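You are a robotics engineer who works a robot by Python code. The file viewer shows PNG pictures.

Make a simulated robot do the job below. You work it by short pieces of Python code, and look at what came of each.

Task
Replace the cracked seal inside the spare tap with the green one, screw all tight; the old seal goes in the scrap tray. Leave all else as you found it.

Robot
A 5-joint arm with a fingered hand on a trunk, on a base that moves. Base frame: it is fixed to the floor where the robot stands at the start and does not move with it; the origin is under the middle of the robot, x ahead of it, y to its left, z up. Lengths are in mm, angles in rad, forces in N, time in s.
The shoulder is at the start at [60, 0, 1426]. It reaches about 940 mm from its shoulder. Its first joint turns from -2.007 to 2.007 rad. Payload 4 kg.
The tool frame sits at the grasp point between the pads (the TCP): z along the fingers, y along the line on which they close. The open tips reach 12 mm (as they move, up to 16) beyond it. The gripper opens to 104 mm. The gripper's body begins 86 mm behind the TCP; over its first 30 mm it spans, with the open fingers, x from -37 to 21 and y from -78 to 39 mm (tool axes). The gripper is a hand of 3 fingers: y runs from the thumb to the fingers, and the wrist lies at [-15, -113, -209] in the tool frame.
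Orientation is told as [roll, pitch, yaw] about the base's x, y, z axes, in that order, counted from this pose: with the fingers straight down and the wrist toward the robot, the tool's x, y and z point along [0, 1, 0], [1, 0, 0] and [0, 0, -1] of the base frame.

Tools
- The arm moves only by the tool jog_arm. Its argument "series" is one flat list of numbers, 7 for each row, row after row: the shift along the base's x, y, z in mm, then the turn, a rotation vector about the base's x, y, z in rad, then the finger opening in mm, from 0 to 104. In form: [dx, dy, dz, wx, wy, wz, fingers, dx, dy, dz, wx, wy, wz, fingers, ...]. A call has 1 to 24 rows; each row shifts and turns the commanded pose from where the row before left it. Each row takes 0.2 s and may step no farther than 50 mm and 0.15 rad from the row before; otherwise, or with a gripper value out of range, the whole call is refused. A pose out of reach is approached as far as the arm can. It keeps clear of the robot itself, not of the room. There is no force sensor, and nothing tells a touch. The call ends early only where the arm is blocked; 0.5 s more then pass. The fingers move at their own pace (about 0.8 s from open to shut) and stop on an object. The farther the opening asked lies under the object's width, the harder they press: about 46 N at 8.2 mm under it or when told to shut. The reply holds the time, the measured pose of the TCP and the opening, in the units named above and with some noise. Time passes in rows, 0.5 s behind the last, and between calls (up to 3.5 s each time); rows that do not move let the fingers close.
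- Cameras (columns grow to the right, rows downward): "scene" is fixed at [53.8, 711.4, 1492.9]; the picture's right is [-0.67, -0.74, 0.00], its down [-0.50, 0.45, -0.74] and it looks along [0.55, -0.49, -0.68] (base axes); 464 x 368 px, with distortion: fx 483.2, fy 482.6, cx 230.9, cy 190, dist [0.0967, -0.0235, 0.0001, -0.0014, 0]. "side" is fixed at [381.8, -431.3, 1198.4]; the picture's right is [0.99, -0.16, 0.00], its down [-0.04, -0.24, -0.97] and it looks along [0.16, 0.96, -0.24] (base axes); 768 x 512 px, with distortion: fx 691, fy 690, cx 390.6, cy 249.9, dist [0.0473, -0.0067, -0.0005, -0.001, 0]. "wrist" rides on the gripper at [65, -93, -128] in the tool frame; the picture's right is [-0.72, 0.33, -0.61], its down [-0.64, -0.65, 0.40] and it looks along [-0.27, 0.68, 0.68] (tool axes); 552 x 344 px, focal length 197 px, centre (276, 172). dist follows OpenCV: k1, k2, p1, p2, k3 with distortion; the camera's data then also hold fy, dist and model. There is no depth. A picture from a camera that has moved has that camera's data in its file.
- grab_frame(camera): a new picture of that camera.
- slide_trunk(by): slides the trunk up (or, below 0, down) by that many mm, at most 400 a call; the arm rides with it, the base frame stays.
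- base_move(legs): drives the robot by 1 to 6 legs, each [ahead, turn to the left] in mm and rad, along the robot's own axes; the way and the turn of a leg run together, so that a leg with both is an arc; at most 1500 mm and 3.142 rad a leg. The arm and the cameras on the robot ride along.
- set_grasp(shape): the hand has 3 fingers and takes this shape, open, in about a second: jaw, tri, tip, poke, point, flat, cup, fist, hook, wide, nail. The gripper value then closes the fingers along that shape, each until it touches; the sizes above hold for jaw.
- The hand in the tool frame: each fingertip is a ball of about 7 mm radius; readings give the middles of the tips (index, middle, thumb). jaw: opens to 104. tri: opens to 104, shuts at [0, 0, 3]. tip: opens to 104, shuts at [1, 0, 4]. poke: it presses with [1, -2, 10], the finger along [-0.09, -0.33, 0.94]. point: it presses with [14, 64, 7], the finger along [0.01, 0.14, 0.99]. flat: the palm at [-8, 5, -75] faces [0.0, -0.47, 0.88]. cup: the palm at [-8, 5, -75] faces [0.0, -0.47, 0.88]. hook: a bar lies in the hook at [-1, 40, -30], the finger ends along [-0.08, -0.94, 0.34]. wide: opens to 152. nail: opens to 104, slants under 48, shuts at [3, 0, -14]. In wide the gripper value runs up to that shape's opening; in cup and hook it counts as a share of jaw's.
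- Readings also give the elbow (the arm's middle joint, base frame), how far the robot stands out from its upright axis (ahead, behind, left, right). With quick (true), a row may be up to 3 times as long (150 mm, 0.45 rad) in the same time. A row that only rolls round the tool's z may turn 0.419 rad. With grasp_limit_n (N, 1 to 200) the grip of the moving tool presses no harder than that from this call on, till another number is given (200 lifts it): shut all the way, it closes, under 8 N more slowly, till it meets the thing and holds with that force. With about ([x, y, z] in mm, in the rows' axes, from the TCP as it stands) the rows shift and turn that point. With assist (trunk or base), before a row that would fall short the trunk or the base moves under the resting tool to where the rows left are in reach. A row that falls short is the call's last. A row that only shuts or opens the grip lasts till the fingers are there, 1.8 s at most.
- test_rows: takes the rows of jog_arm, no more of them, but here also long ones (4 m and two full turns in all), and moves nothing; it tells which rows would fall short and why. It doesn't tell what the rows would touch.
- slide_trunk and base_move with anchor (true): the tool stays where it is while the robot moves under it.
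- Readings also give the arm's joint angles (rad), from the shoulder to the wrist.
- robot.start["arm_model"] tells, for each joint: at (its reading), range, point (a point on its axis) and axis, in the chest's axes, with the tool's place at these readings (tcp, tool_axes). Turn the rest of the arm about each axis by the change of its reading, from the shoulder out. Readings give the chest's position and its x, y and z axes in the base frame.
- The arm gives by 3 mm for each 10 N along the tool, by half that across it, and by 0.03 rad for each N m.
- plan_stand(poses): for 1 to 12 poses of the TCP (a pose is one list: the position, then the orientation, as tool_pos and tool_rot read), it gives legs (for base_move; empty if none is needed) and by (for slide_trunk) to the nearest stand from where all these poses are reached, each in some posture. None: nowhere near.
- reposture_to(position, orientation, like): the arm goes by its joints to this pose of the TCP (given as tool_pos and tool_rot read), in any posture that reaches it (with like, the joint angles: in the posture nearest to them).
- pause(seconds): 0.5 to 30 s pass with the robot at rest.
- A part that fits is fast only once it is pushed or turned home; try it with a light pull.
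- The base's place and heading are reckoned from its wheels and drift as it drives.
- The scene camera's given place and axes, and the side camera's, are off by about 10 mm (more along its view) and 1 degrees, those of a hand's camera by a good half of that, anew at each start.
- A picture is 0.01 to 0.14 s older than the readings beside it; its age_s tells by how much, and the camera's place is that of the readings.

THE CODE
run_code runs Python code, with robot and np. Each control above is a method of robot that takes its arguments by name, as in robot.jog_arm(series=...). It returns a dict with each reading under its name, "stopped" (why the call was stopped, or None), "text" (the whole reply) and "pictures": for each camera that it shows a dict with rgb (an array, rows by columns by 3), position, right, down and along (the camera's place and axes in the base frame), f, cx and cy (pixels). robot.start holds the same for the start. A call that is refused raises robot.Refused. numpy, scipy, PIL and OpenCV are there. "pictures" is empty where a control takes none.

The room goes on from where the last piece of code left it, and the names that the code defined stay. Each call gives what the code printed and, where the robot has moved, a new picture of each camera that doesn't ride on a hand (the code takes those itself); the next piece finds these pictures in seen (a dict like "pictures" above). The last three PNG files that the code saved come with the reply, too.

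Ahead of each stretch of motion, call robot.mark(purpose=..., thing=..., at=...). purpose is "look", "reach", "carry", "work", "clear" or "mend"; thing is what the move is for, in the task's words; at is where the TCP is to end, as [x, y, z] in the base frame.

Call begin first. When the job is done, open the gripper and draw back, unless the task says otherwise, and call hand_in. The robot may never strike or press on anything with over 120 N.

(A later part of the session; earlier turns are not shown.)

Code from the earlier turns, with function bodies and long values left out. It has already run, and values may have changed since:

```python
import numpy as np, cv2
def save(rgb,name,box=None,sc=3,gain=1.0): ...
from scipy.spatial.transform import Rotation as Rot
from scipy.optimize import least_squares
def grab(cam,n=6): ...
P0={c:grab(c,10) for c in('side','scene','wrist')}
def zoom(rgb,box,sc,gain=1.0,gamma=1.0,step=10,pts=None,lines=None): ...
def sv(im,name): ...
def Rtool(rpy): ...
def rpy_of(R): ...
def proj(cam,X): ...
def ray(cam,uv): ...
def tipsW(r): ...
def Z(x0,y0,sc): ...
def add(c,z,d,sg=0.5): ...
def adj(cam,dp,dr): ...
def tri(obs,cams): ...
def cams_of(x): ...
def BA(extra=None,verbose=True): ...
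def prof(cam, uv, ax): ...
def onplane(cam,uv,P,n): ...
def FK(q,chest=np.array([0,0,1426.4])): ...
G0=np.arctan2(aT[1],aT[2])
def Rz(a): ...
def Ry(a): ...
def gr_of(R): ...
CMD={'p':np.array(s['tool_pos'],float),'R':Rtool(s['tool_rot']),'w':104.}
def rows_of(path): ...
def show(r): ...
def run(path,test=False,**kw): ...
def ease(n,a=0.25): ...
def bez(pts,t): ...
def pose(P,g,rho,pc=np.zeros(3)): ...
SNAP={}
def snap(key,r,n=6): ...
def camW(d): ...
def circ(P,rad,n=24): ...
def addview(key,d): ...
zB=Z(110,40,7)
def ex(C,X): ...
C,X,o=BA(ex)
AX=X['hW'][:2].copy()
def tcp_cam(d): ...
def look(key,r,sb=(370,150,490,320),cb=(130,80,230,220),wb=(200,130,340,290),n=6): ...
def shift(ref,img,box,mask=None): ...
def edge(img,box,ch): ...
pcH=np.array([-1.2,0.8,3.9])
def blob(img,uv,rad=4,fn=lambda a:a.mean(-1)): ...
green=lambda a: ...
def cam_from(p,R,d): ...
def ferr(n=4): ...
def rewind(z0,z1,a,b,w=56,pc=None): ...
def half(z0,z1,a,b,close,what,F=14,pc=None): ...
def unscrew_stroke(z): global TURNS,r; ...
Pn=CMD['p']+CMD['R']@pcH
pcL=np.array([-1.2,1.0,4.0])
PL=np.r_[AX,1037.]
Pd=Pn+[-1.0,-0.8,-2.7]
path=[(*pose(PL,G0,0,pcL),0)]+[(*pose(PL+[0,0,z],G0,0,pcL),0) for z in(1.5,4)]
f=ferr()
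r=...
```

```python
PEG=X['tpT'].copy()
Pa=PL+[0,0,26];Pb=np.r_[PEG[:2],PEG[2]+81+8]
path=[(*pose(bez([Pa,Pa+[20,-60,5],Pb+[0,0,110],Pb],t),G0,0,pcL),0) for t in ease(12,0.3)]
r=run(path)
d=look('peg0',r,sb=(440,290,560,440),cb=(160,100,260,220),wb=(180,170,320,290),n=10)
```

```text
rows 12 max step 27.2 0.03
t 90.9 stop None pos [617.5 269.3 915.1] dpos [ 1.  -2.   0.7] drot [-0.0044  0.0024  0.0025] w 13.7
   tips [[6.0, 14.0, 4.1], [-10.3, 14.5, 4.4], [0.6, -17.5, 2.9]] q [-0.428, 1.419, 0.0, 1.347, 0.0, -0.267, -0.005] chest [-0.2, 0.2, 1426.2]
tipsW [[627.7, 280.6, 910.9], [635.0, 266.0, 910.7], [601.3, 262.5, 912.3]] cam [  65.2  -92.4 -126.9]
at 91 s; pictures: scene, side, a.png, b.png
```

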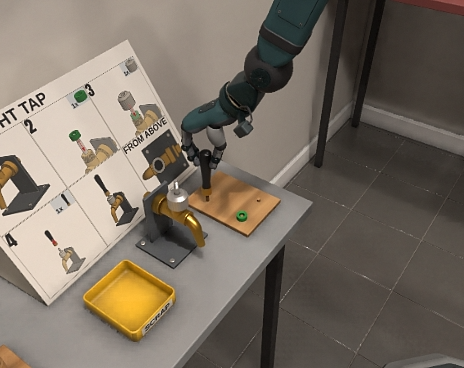

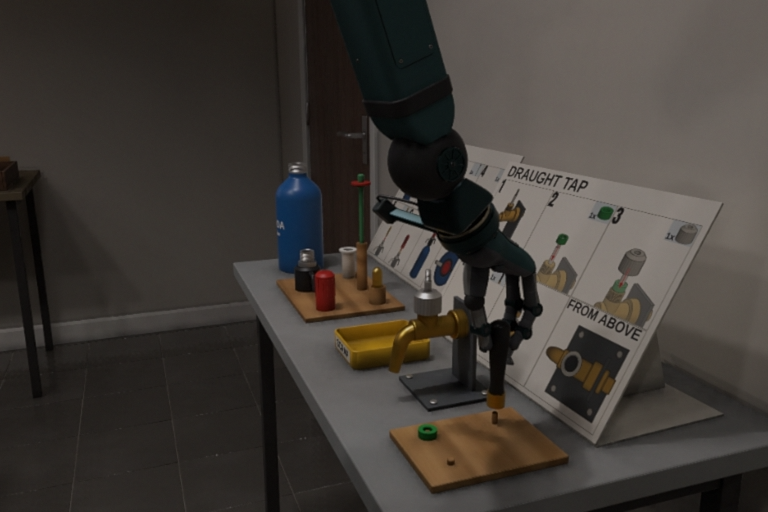

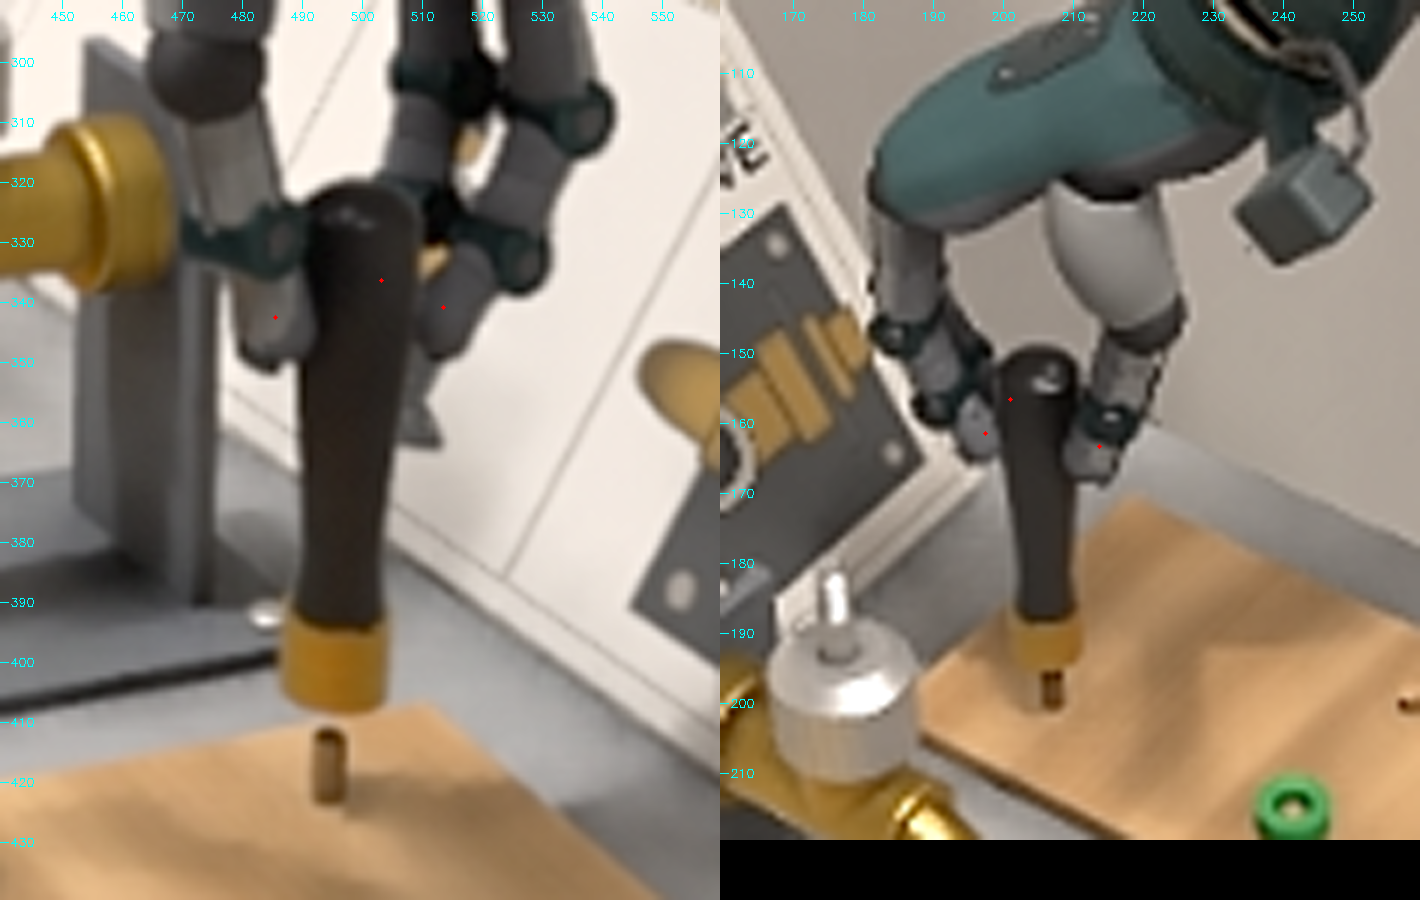

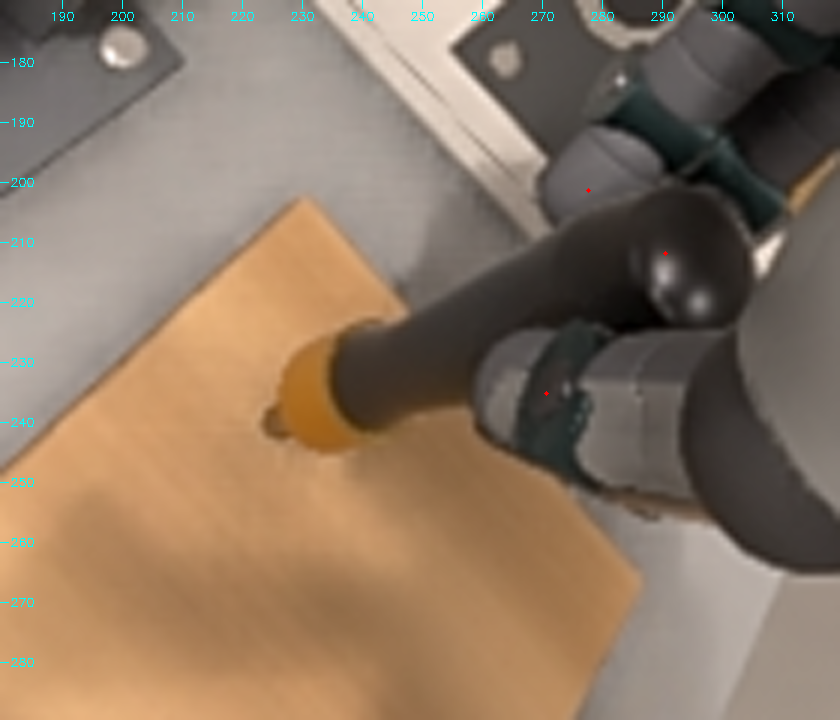

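```python
from scipy.ndimage import map_coordinates,gaussian_filter1d
def samp(img,uv): return np.stack([map_coordinates(img[...,c],[uv[:,1],uv[:,0]],order=3,mode='nearest') for c in range(3)],-1)
def find_edge(img,p,dn,rng=2.0,wt=(1,1,1)):
    x0,y0=int(p[0])-10,int(p[1])-10;sub=img[y0:y0+21,x0:x0+21]
    t=np.arange(-rng-1,rng+1.01,0.1);S=samp(sub,p-[x0,y0]+t[:,None]*dn)*wt
    g=np.linalg.norm(gaussian_filter1d(S,3,axis=0,order=1),axis=1)*10;g[:10]=0;g[-10:]=0
    i=g.argmax();w=np.clip(g-0.6*g[i],0,None)*(abs(t-t[i])<1.2)
    return p+dn*(w*t).sum()/w.sum(),g[i]
def mids(cam,img,B,u,rings,rng=2.0,wt=(1,1,1)):
    out=[]
    for s_,r_ in rings:
        Cc=B+s_*u;n=np.cross(u,Cc-cam['position']);n/=np.linalg.norm(n)
        a,b=proj(cam,[Cc-r_*n,Cc+r_*n]);dn=(b-a)/np.linalg.norm(b-a)
        (ea,ga),(eb,gb)=find_edge(img,a,dn,rng,wt),find_edge(img,b,dn,rng,wt)
        out.append((s_,(ea+eb)/2,dn,np.linalg.norm(eb-ea)-np.linalg.norm(b-a),min(ga,gb),ea,eb))
    return out
def fit_axis(views,B,u=np.array([0,0,1.]),tilt=True,it=3,rng=2.0,tilt_sd=0.2,verb=True):
    B=np.array(B,float)
    for k in range(it):
        M=[(cam,m) for cam,img,rings in views for m in mids(cam,img,B,u,rings,rng if k==0 else 1.5)]
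        def f(x):
            uu=np.r_[x[2:4],1] if tilt else np.array([0,0,1.]);uu=uu/np.linalg.norm(uu);BB=np.r_[x[:2],B[2]]
            return [((proj(cam,BB+m[0]*uu)[0]-m[1])@m[2])/(0.2+0.3*abs(m[3])) for cam,m in M]+list(x[2:]/tilt_sd)
        q=least_squares(f,np.r_[B[:2],u[:2]/u[2]],loss='soft_l1');B=np.r_[q.x[:2],B[2]]
        if tilt: u=np.r_[q.x[2:4],1];u/=np.linalg.norm(u)
    if verb: print('base',np.round(B,2),'tilt deg',np.round(np.degrees(u[:2]),2),'rms',np.round(np.sqrt(np.mean(q.fun**2)),2))
    return B,u,M
HP=np.array([(0,10),(16,10),(17,8.2),(23,7.9),(36,7.9),(55,9.5),(75,11.1),(88,11.7),(96,11.1),(101,8.7)])
hr=lambda ss:[(a,np.interp(a,HP[:,0],HP[:,1])) for a in ss]
Bref,uref,_=fit_axis([(C['side'],P0['side']['rgb'],hr(list(range(3,15,2))+list(range(24,92,4)))),(C['scene'],P0['scene']['rgb'],hr(list(range(3,15,3))+list(range(24,92,4))))],np.r_[AX,951.])
pegB,_,Mp=fit_axis([(C['side'],d['side']['rgb'],[(a,3.3) for a in(3,5,7,9,11)]),(C['scene'],d['scene']['rgb'],[(a,3.3) for a in(2,4,6,8)])],X['tpB'],tilt=False,rng=1.2)
Bh,uh,M=fit_axis([(C['side'],d['side']['rgb'],hr(list(range(3,15,2))+list(range(24,66,3)))),(C['scene'],d['scene']['rgb'],hr(list(range(2,15,3))+list(range(24,62,3))+[88,92,95]))],np.r_[PEG[:2]+[0.5,0],829.5],np.array([0.03,0,1.]))
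ims=[]
for c,box,sc in(('side',(475,315,520,430),9),('scene',(190,140,225,210),14)):
    pts=[e for cam,m in M+Mp if cam is C[c] for e in m[5:7]]
    ims.append(zoom(d[c]['rgb'],box,sc,1.5 if c=='side' else 1.1,0.7,pts=pts,lines=[proj(C[c],[pegB,pegB+[0,0,120]]),proj(C[c],circ(Bh,10))]))
def hcat(ims):
    H=max(i.shape[0] for i in ims);return np.hstack([np.pad(i,((0,H-i.shape[0]),(0,0),(0,0))) for i in ims])
sv(hcat(ims),'a.png')
```

```text
base [560.33 379.67 951.  ] tilt deg [-0.41 -0.2 ] rms 0.62
base [617.87 270.69 807.7 ] tilt deg [0. 0.] rms 0.16
base [618.34 270.67 829.5 ] tilt deg [ 0.25 -0.77] rms 0.59
at 91 s; pictures: a.png
```

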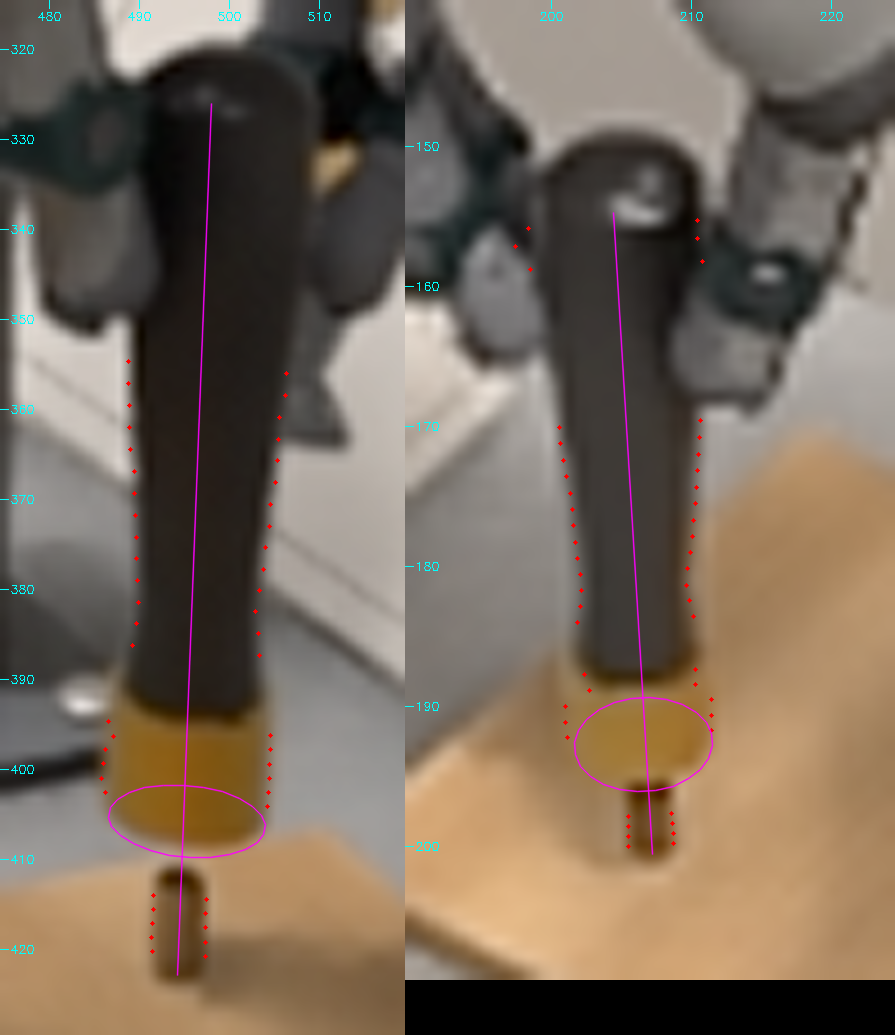

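```python
Pb2=Pb+[-0.5,0,0]
r=run([(*pose(Pb2+[0,0,-z],G0,0,pcL),0) for z in(2,5,8,11,13.5)])
d=look('peg1',r,sb=(440,290,560,440),cb=(160,100,260,220),wb=(180,170,320,290))
Bh,uh,M=fit_axis([(C['side'],d['side']['rgb'],hr(list(range(3,15,2))+list(range(24,66,3)))),(C['scene'],d['scene']['rgb'],hr(list(range(24,62,3))))],np.r_[PEG[:2],817])
print('in-hand shift',shift(SNAP['peg0']['wrist']['rgb'],d['wrist']['rgb'],(228,228,245,242)))
```

```text
rows 5 max step 3.0 0.0
t 92.2 stop None pos [616.  270.2 899.9] dpos [ 0.  -1.1 -1. ] drot [-0.0044  0.0024  0.0021] w 13.8
   tips [[6.0, 14.0, 4.1], [-10.3, 14.5, 4.4], [0.6, -17.5, 2.9]] q [-0.428, 1.459, 0.0, 1.309, 0.0, -0.269, -0.005] chest [-0.3, 0.2, 1426.2]
tipsW [[626.2, 281.5, 895.7], [633.5, 266.9, 895.5], [599.8, 263.4, 897.1]] cam [  64.3  -92.9 -128.9]
base [618.17 270.86 817.  ] tilt deg [ 0.22 -1.34] rms 0.34
in-hand shift (array([ 0.13, -0.14,  1.03]), 2.6)
at 92 s; pictures: scene, side, a.png, b.png
```

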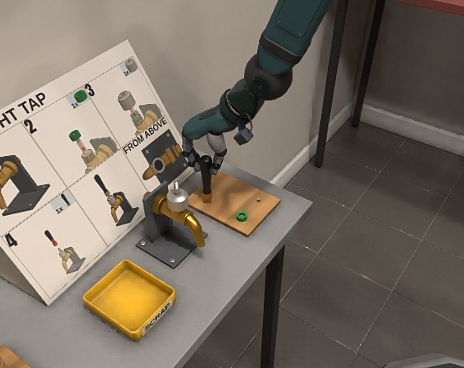

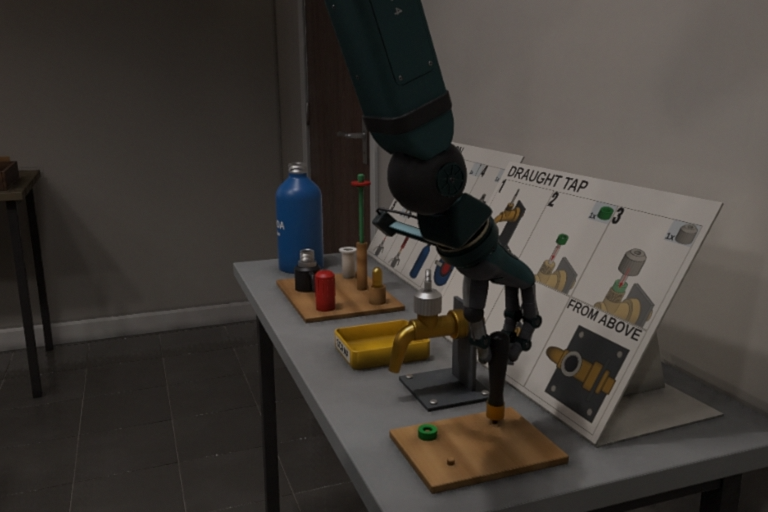

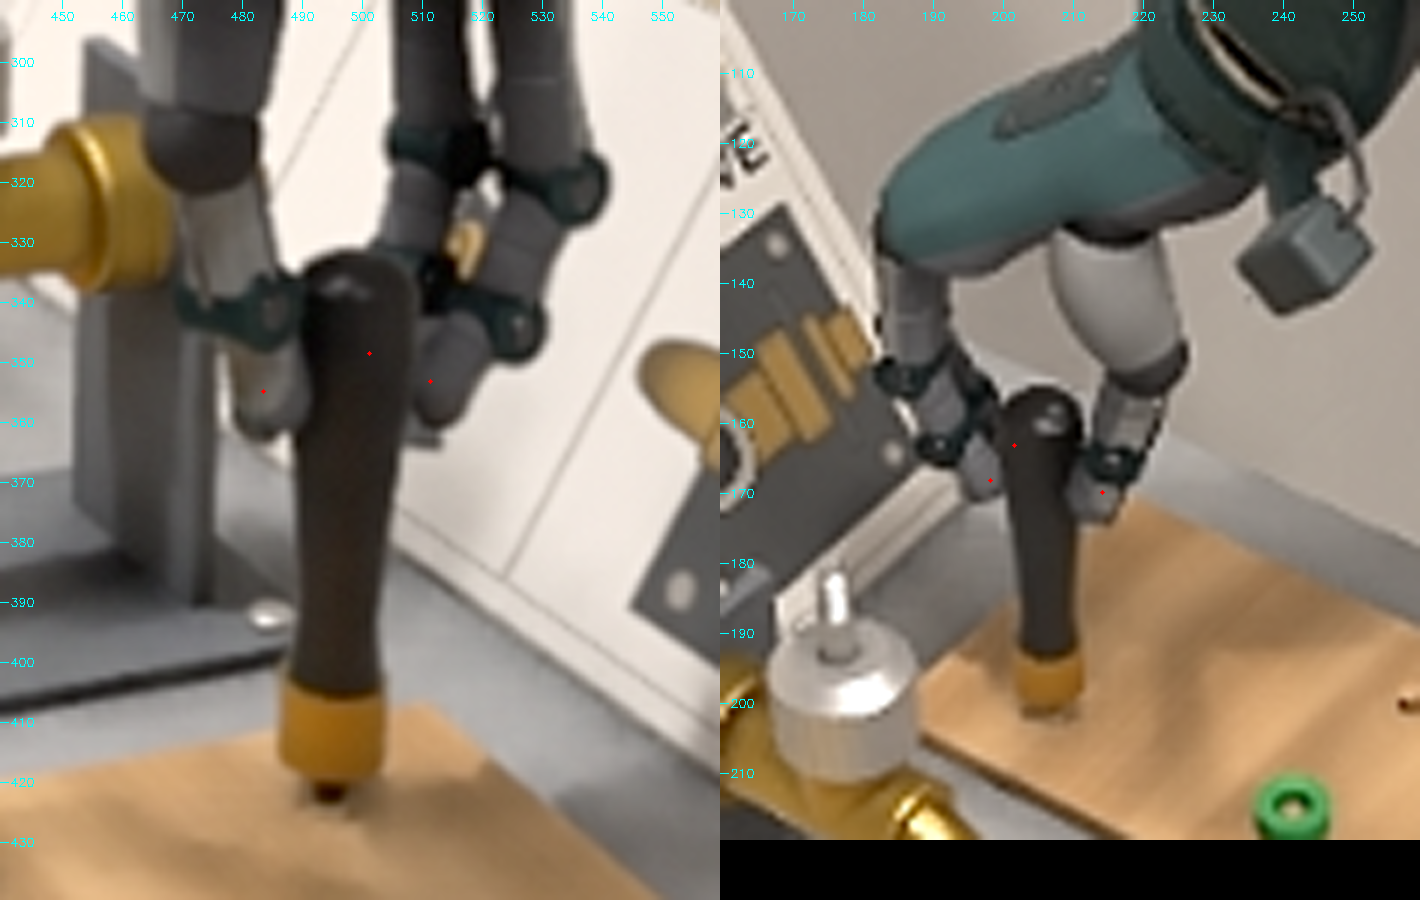

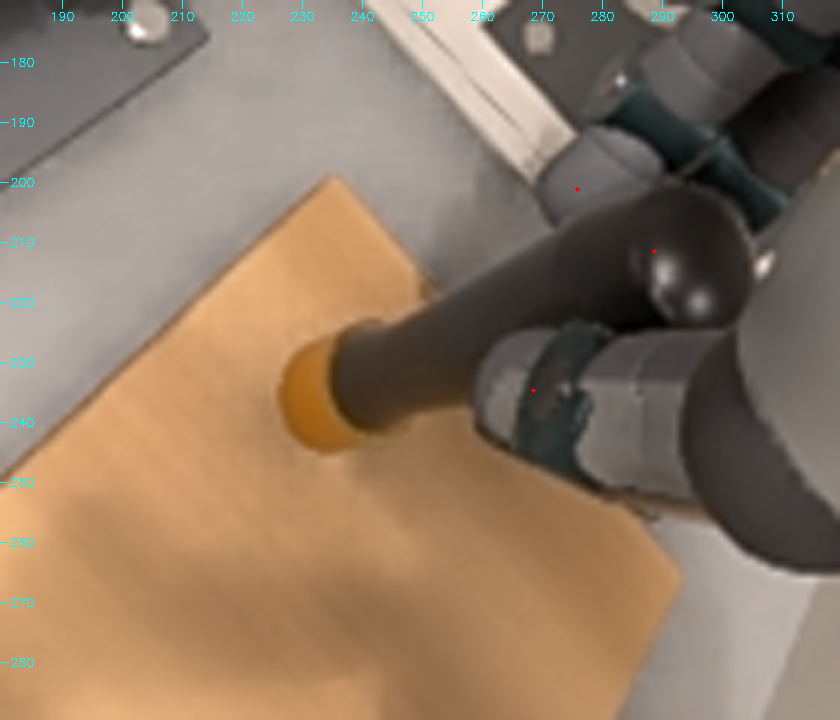

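```python
PB={c:grab(c,12) for c in('side','scene')}
def overlay_prof(cam,B,prof_):
    L=[]
    for z,rr in prof_: L.append(proj(cam,circ(np.r_[B[:2],z],rr,40)))
    return L
AX=np.array([560.2,379.6])
bp=[(909.5,17.3),(930.7,17.3),(938,10),(951,4.4),(965.5,3.3)]
a=zoom(PB['side']['rgb'],(400,260,490,340),12,1.5,0.8)
b=zoom(PB['side']['rgb'],(400,260,450,340),12,1.5,0.8,lines=overlay_prof(C['side'],AX,bp))
sv(hcat([a,b]),'a.png')
def hub(key,cam,z,q,xo):
    rr=SNAP[key]['r'];R=Rtool(rr['tool_rot']);p=np.array(rr['tool_pos'])
    return np.round(R.T@(onplane(C[cam],z(*q),p+R[:,0]*xo,R[:,0])-p),1)
zS=Z(370,150,6);zC=lambda x,y:Z(130,80,7)(x-720,y)
print('70:',[hub('pre1','scene',zB,q,xo) for q,xo in[((781,543),-20),((678,628),-19),((598,622),-11),((288,337),-9),((243,405),0),((378,185),0)]])
print('26 mid:',[hub('turn4','scene',zC,q,xo) for q,xo in[((1220,566),-20),((1112,585),-19),((1055,546),-11),((940,345),-9),((928,400),0)]])
print('26 idx:',[hub('turn4','side',zS,q,xo) for q,xo in[((209,378),14),((286,440),14),((322,450),6),((432,210),9),((428,312),0)]],SNAP['turn4']['r']['fingertips'])
print('26 idx:',[hub('turn3','scene',zC,q,xo) for q,xo in[((757,456),14),((864,512),14),((940,512),6),((1040,368),9),((1082,432),0)]],SNAP['turn3']['r']['fingertips'])
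print('46 idx:',[hub('lev0','scene',zC,q,xo) for q,xo in[((775,348),14),((815,440),14),((875,470),6),((1172,445),9),((1152,495),0)]],SNAP['lev0']['r']['fingertips'])
print('46 mid:',[hub('lev0','side',zS,q,xo) for q,xo in[((592,185),-20),((548,320),-19),((487,385),-11),((250,320),-9),((234,413),0)]])
print('13 mid:',[hub('peg1','side',Z(440,290,6),q,xo) for q,xo in[((587,187),-20),((518,327),-19),((440,392),-11),((272,310),-9),((270,398),0)]])
```

```text
70: [array([-20. ,  58.4, -39.7]), array([-19. ,  53.1,  -9.8]), array([-11. ,  41.5,   2.8]), array([ -9. , -46.1, -19.3]), array([ -0. , -43.4,   4.2]), array([  0. , -46.1, -53.2])]
26 mid: [array([-20. ,  48.2, -34.3]), array([-19. ,  34.7,  -6.7]), array([-11. ,  20.5,   4.2]), array([ -9. , -26.1, -19.3]), array([ -0. , -20.9,   6.2])]
26 idx: [array([ 14. ,  35. , -30.8]), array([14. , 28.4, -7.9]), array([ 6. , 19.4,  5.3]), array([  9. , -28.5, -17.8]), array([  0. , -20.3,   4.5])] [[6.3, 20.1, 2.8], [-10.4, 20.7, 3.6], [-0.2, -19.3, 1.3]]
26 idx: [array([ 14. ,  39.6, -32.3]), array([14. , 28.5, -9. ]), array([ 6. , 19.4,  2.8]), array([  9. , -30.4, -16.6]), array([ -0. , -20.5,   4.5])] [[5.9, 18.6, 3.2], [-11.4, 19.1, 4.1], [-0.2, -21.0, 3.3]]
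46 idx: [array([ 14. ,  45.6, -33.3]), array([14. , 40.2, -9.8]), array([ 6. , 31. ,  3.1]), array([  9. , -39. , -16.1]), array([ -0. , -30.5,   5.5])] [[6.2, 30.1, 4.0], [-11.4, 30.5, 4.4], [0.1, -32.9, 2.9]]
46 mid: [array([-20. ,  53.6, -34.4]), array([-19. ,  41.7,  -7.4]), array([-11. ,  32.2,   6.1]), array([ -9. , -37.8, -16.3]), array([ -0. , -32.6,   4.3])]
13 mid: [array([-20. ,  43.3, -31.7]), array([-19. ,  28. ,  -6.5]), array([-11. ,  16.5,   6.8]), array([ -9. , -24.9, -18.2]), array([ -0. , -16.4,   4.2])]
at 92 s; pictures: a.png
```

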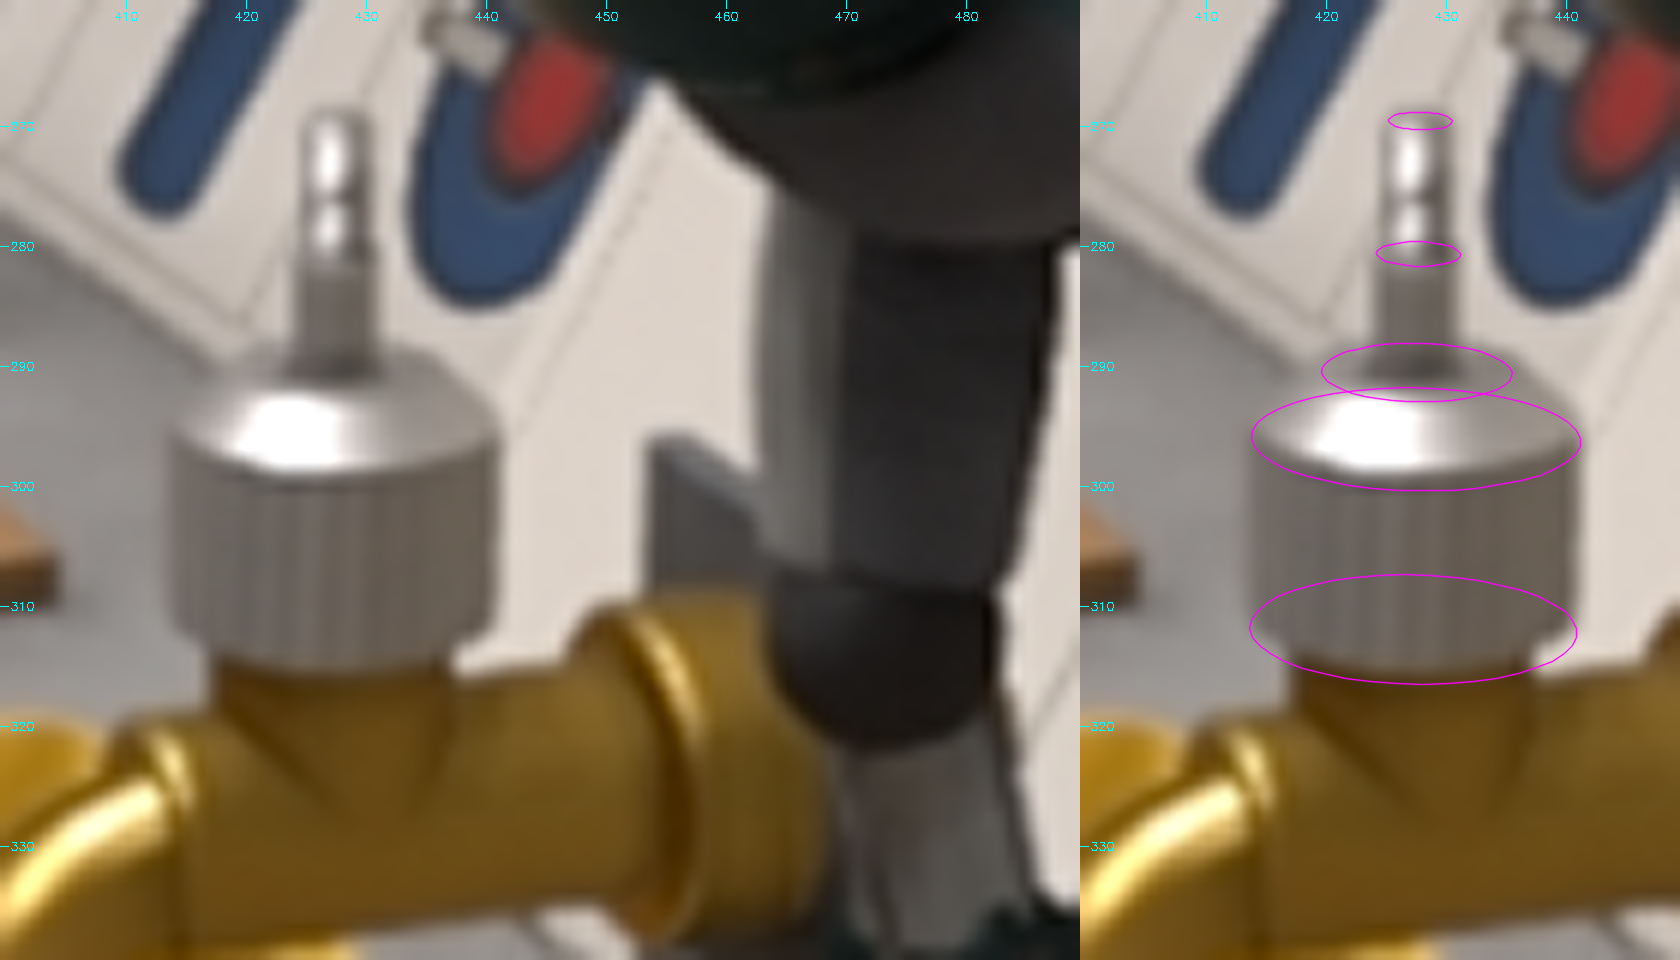

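```python
def hand_pts(w):
    y=w/2+7.2
    I=lambda T:[np.interp(y,[a[0] for a in T],[a[i] for a in T]) for i in range(1,5)]
    m=I([(7,39,-30,22,-5.5),(15,43.3,-32.5,28,-7),(20.5,48,-34.3,34.7,-6.7),(31,53.6,-35.5,42.5,-8),(42,58.4,-39.7,53,-9.8),(59,64,-40.6,65,-11)])
    i=I([(7,30,-29,17,-7),(19.5,37.5,-31.5,28.5,-8.5),(30.5,45,-33.3,39.5,-9.8),(59,56,-37.4,60,-12)])
    t=I([(7,-33,-50,-18,-17),(20.5,-37,-50,-28.5,-17.5),(32,-41,-51,-38.5,-17),(43,-45,-52,-46,-19),(59,-48,-52,-55,-19.6)])
    ch={'mid':[(-11,y,4.2,7),(-13,m[2],m[3],7.8),(-16,m[0],m[1],9),(-18,38,-81,10)],
        'idx':[(6,y,3.8,7),(6,i[2],i[3],7.8),(7,i[0],i[1],9),(8,30,-78,10)],
        'thb':[(0,-y,3.5,7.5),(0,t[2],t[3],9),(0,t[0],t[1],12),(0,-45,-95,18)],
        'palm':[(-8,20,-88,18),(-8,-40,-125,25)],'cam':[(65,-92,-135,25),(20,-90,-165,10)]}
    out={}
    for k,c in ch.items():
        c=np.array(c,float);out[k]=np.vstack([a+(b-a)*np.linspace(0,1,8)[:,None] for a,b in zip(c[:-1],c[1:])])
    return out
def sd_cyl(P,c,u,r_,a,b):
    q=P-c;s_=q@u;rr=np.linalg.norm(q-s_[:,None]*u,axis=1)-r_;h=np.maximum(a-s_,s_-b)
    return np.minimum(np.maximum(rr,h),0)+np.hypot(np.maximum(rr,0),np.maximum(h,0))
def sd_box(P,c,M,hs):
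    q=abs((P-c)@M)-hs;return np.minimum(q.max(1),0)+np.linalg.norm(np.maximum(q,0),axis=1)
ez=np.array([0,0,1.]);A3=np.r_[AX,0]
ux=X['pBR']-X['pFR'];ux[2]=0;ux/=np.linalg.norm(ux);uy=np.cross(ez,ux)
STATE={'bonnet':(AX,910.3),'handle':(PEG[:2],807.7)}
def obst(P):
    D={'stem':np.minimum(sd_cyl(P,A3,ez,4.4,900,951),sd_cyl(P,A3,ez,3.4,900,966)),
       'pipe':np.minimum(sd_cyl(P,A3+888.3*ez,ux,13.7,-26,40),sd_cyl(P,A3+880*ez,ux,11,-58,0)),
       'neck':sd_cyl(P,A3,ez,12.8,890,STATE.get('neck',920)),
       'flange':sd_cyl(P,A3+888.8*ez,ux,19.3,33,53),
       'upright':sd_box(P,A3+56.5*ux+857*ez,np.c_[ux,uy,ez],np.array([4.5,30.5,58.5]))}
    nS=np.cross(uy,X['signTR']-X['signBR']);nS/=np.linalg.norm(nS);nS*=np.sign(nS[2]);D['sign']=(P-X['signBR'])@nS
    D['board']=P[:,2]-807.7
    if STATE.get('handle'): c,z=STATE['handle'];D['handle']=sd_cyl(P,np.r_[c,z],ez,11.7,0,103.5)
    if STATE.get('bonnet'):
        c,z=STATE['bonnet'];c=np.r_[c,z];rr=np.linalg.norm(P[:,:2]-c[:2],axis=1)
        D['bonnet']=np.maximum(sd_cyl(P,c,ez,17.3,0,28),(rr-17.3)*0.653+(P[:,2]-z-21.7)*0.757)
    return D
def clear(path,skip=(),w=None,sub=3):
    best={}
    prev=(CMD['p'],CMD['R'],CMD['w']) if w is None else path[0]
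    for n,(p,R,ww) in enumerate(path):
        for f in np.arange(1,sub+1)/sub:
            pp=prev[0]+(p-prev[0])*f;RR=Rot.from_rotvec(Rot.from_matrix(R@prev[1].T).as_rotvec()*f).as_matrix()@prev[1]
            for k,Q in hand_pts(ww if w is None else w).items():
                for ob,dd in obst(pp+Q[:,:3]@RR.T).items():
                    if ob in skip: continue
                    v=(dd-Q[:,3]).min()
                    if ob not in best or v<best[ob][0]: best[ob]=(round(float(v),1),k,n)
        prev=(p,R,ww)
    print(best)
RB=1.15
gB=lambda rho:0.35+0.15*(rho/RB)**2
pcB=np.array([-1.2,0.7,3.9])
for rho in(RB,0.6,0,-0.6,-RB):
    p,R=pose(np.r_[AX,924.],gB(rho),rho,pcB)
    tips=[]
    for k in('idx','mid','thb'):
        for w in np.arange(60,0,-0.2):
            Q=hand_pts(w)[k];dd=obst(p+Q[:,:3]@R.T)['bonnet']-Q[:,3]
            if dd.min()<0: tips.append((k,round(w,1),round((p+R@Q[0,:3])[2],1)));break
    print(rho,[(k,float(a),float(b)) for k,a,b in tips],'dip',np.round(np.degrees(np.arcsin(-R[2,:2])),1))
st=[(*pose(np.r_[AX,924.],gB(a),a,pcB),36) for a in np.linspace(RB,-RB,17)]
clear(st,w=36)
st=[(*pose(np.r_[AX,924.+6*(1-(a/RB)**4)],gB(a),a,pcB),52) for a in np.linspace(RB,-RB,17)]
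clear(st,w=52)
```

```text
1.15 [('idx', 34.6, 918.4), ('mid', 39.8, 909.7), ('thb', 38.2, 934.9)] dip [-26.   21.8]
0.6 [('idx', 34.6, 918.4), ('mid', 35.6, 914.2), ('thb', 36.6, 932.6)] dip [-12.4  17.8]
0 [('idx', 35.4, 917.0), ('mid', 33.6, 916.9), ('thb', 36.2, 932.0)] dip [-0.  16.9]
-0.6 [('idx', 36.8, 914.9), ('mid', 32.6, 918.9), ('thb', 36.4, 932.1)] dip [12.4 17.8]
-1.15 [('idx', 40.0, 911.1), ('mid', 32.2, 919.6), ('thb', 37.2, 933.7)] dip [26.  21.8]
{'stem': (10.4, 'thb', 7), 'pipe': (7.2, 'mid', 7), 'neck': (2.6, 'idx', 16), 'flange': (3.4, 'mid', 7), 'upright': (5.4, 'mid', 6), 'sign': (111.5, 'mid', 7), 'board': (95.7, 'mid', 0), 'handle': (45.5, 'mid', 0), 'bonnet': (-1.9, 'idx', 16)}
{'stem': (16.9, 'thb', 1), 'pipe': (8.1, 'idx', 0), 'neck': (9.8, 'mid', 0), 'flange': (2.5, 'idx', 0), 'upright': (5.1, 'mid', 5), 'sign': (110.9, 'mid', 7), 'board': (92.7, 'mid', 0), 'handle': (43.3, 'mid', 0), 'bonnet': (5.4, 'idx', 16)}
at 92 s; pictures: none, as the robot has not moved
```

```python
RB=1.15
gB=lambda rho:0.42+0.20*(rho/RB)**2
Pset=Pb2+[0,0.3,-23.0]
r=run([(*pose(Pb2+[0,0.3*z/23,-z],G0,0,pcL),0) for z in(16,19,21.5,23)])
d=snap('peg2',r)
Bh,uh,M=fit_axis([(C['side'],d['side']['rgb'],hr(list(range(3,15,2))+list(range(24,66,3)))),(C['scene'],d['scene']['rgb'],hr(list(range(24,62,3))))],np.r_[PEG[:2],807.7])
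print('in-hand shift',shift(SNAP['peg0']['wrist']['rgb'],d['wrist']['rgb'],(228,228,245,242)))
sv(zoom(d['side']['rgb'],(465,325,535,440),9,1.5,0.7,lines=[proj(C['side'],circ(np.r_[PEG[:2],807.7],10))]),'a.png')
OFF=np.array([0.6,-1.0,-0.4])
PBn=np.r_[AX,924.8]
def plan_to_bonnet():
    Pa=Pset+OFF;path=[(*pose(Pa,G0,0,pcL),44)]
    for t in ease(17,0.25):
        P=bez([Pa,Pa+[0,0,110],Pa+[-10,20,150],PBn+[0,0,150],PBn+[0,0,70],PBn],t);f=min(1,max(0,(t-0.12)/0.6));f=f*f*(3-2*f)
        path.append((*pose(P,G0+(gB(RB)-G0)*f,RB*f,pcL+(pcB-pcL)*f),44+12*f))
    return path
path=plan_to_bonnet();clear(path,w=None);run(path,test=True)
```

```text
rows 4 max step 3.0 0.0
t 93.4 stop None pos [614.9 272.1 892.4] dpos [-1.1  0.5  1. ] drot [-0.0027  0.001   0.0027] w 13.8
   tips [[6.0, 14.0, 4.1], [-10.3, 14.5, 4.4], [0.6, -17.5, 2.9]] q [-0.429, 1.485, 0.0, 1.286, 0.0, -0.272, -0.003] chest [-0.7, 0.2, 1426.3]
base [617.99 271.2  807.7 ] tilt deg [-0.73 -0.96] rms 0.44
in-hand shift (array([1.4 , 0.02, 1.11]), 5.4)
{'stem': (20.8, 'mid', 16), 'pipe': (9.5, 'mid', 17), 'neck': (12.4, 'mid', 16), 'flange': (5.3, 'idx', 17), 'upright': (9.9, 'idx', 17), 'sign': (77.7, 'mid', 0), 'board': (72.1, 'mid', 0), 'handle': (10.0, 'idx', 0), 'bonnet': (7.9, 'mid', 16)}
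rows 18 max step 27.3 0.191
every row is in reach
fingertips at the last pose, as now bent (base frame): [[575.0, 381.0, 924.0], [569.0, 368.0, 915.0], [545.0, 385.0, 932.0]]
at 93 s; pictures: scene, side, a.png
```

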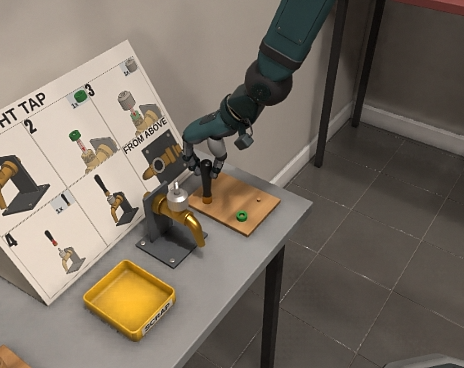

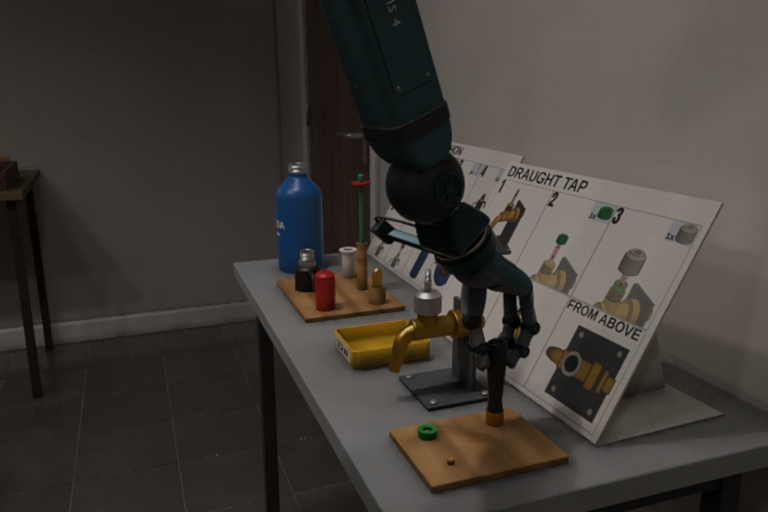

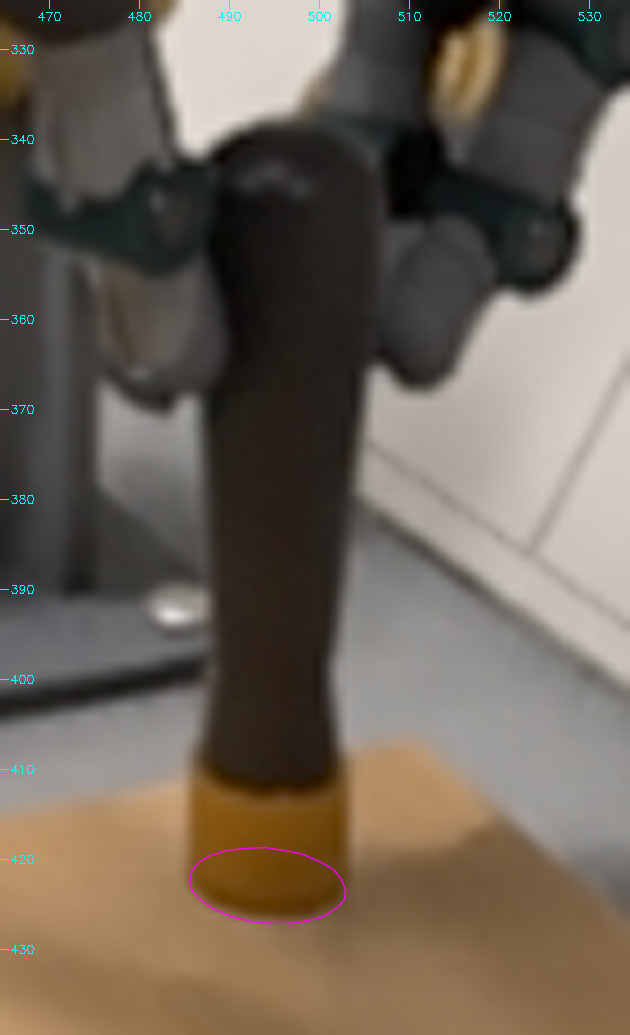

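```python
CMD['p']=CMD['p']+OFF
Pa=Pset+OFF;path=[(*pose(Pa,G0,0,pcL),44)]
for t in ease(19,0.25):
    P=bez([Pa,Pa+[0,0,110],Pa+[-10,20,140],PBn+[0,0,140],PBn+[0,0,70],PBn],t);f=min(1,max(0,(t-0.06)/0.8));f=0.5*f+0.5*f*f*(3-2*f)
    path.append((*pose(P,G0+(gB(RB)-G0)*f,RB*f,pcL+(pcB-pcL)*f),44+10*f))
clear(path)
robot.mark(purpose='reach',thing='bonnet nut of the tap',at=[float(v) for v in path[-1][0]])
r=run(path)
SB=(370,220,500,350);CB=(135,140,235,240);WB=(210,160,340,290)
d=look('bon0',r,SB,CB,WB)
```

```text
{'stem': (19.9, 'mid', 19), 'pipe': (9.3, 'mid', 19), 'neck': (11.5, 'mid', 19), 'flange': (5.4, 'idx', 19), 'upright': (10.5, 'idx', 19), 'sign': (77.7, 'mid', 0), 'board': (72.1, 'mid', 0), 'handle': (10.0, 'idx', 0), 'bonnet': (7.0, 'mid', 19)}
rows 20 max step 22.7 0.101
t 97.7 stop None pos [558.9 378.4 928.4] dpos [-1.5  0.1 -0.3] drot [-0.0003  0.0043 -0.0032] w 52.4
   tips [[5.4, 32.5, 3.7], [-10.6, 34.2, 4.0], [-0.1, -34.8, 3.1]] q [-0.586, 1.408, 0.0, 1.407, 0.0, -0.29, 1.152] chest [-0.5, 0.3, 1426.2]
tipsW [[590.4, 375.9, 918.4], [585.6, 363.6, 909.2], [526.8, 389.6, 936.5]] cam [  64.6  -90.9 -126.8]
at 98 s; pictures: scene, side, a.png, b.png
```

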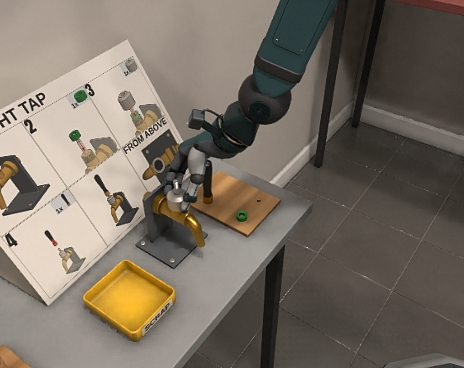

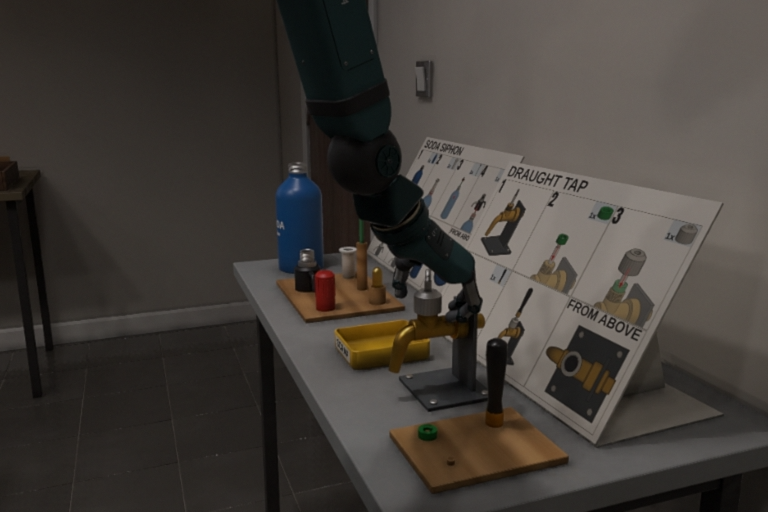

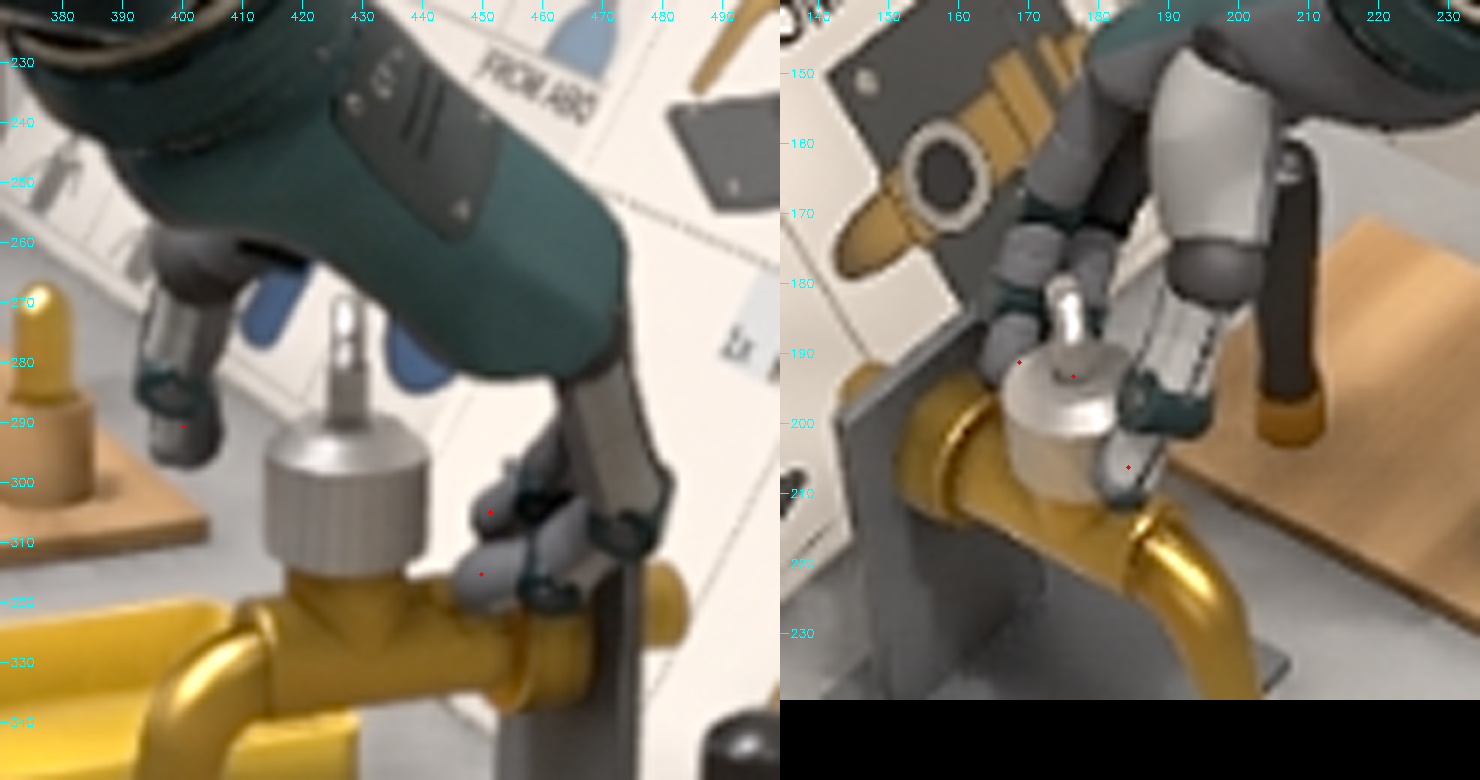

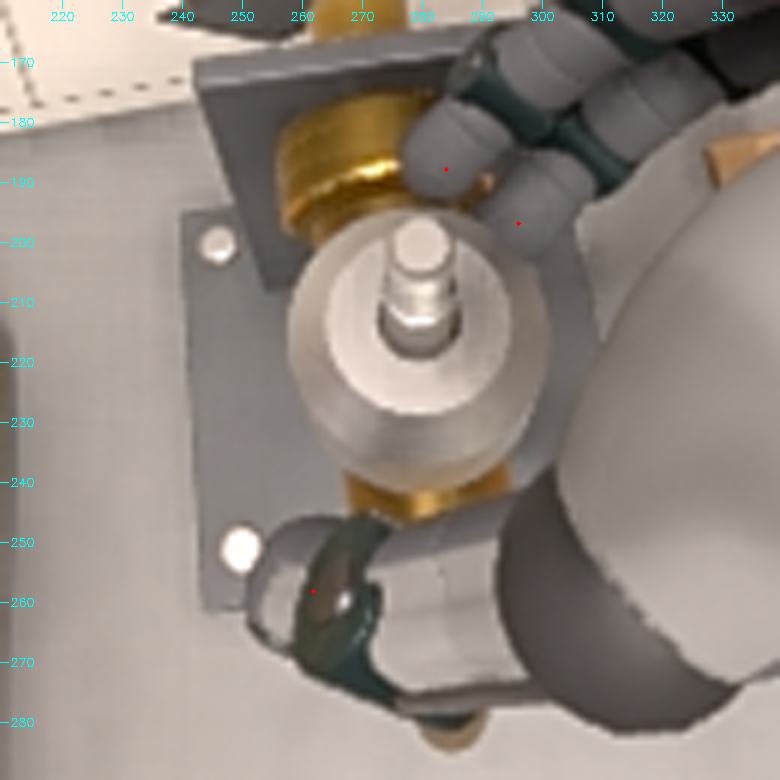

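```python
def bstroke(z0,z1,a,b,n=19,close=True,gf=None,pc=None):
    gf=gf or gB;pc=pcB if pc is None else pc
    path=[(*pose(np.r_[AX,z0],gf(a),a,pc),0)] if close else []
    for t in ease(n,0.15):
        rho=a+(b-a)*t;path.append((*pose(np.r_[AX,z0+(z1-z0)*t],gf(rho),rho,pc),0))
    return path
path=bstroke(924.8,925.5,RB,-RB,20)
robot.mark(purpose='work',thing='bonnet nut (unscrew)',at=[float(v) for v in path[-1][0]])
r=run(path,grasp_limit_n=30)
d=look('bon1',r,SB,CB,WB)
```

```text
rows 21 max step 0.4 0.139
t 103.4 stop None pos [551.9 381.3 927.6] dpos [-5.1  1.6 -0.6] drot [ 0.0069 -0.0024  0.0025] w 23.6
   tips [[5.2, 17.9, 3.8], [-10.4, 19.2, 3.0], [4.2, -21.0, 2.0]] q [-0.7, 1.391, 0.0, 1.367, 0.0, -0.239, -1.145] chest [-0.9, -0.3, 1426.9]
tipsW [[549.8, 396.6, 916.6], [562.3, 400.6, 925.1], [549.4, 360.1, 929.9]] cam [  65.8  -93.1 -129.5]
at 103 s; pictures: scene, side, a.png, b.png
```

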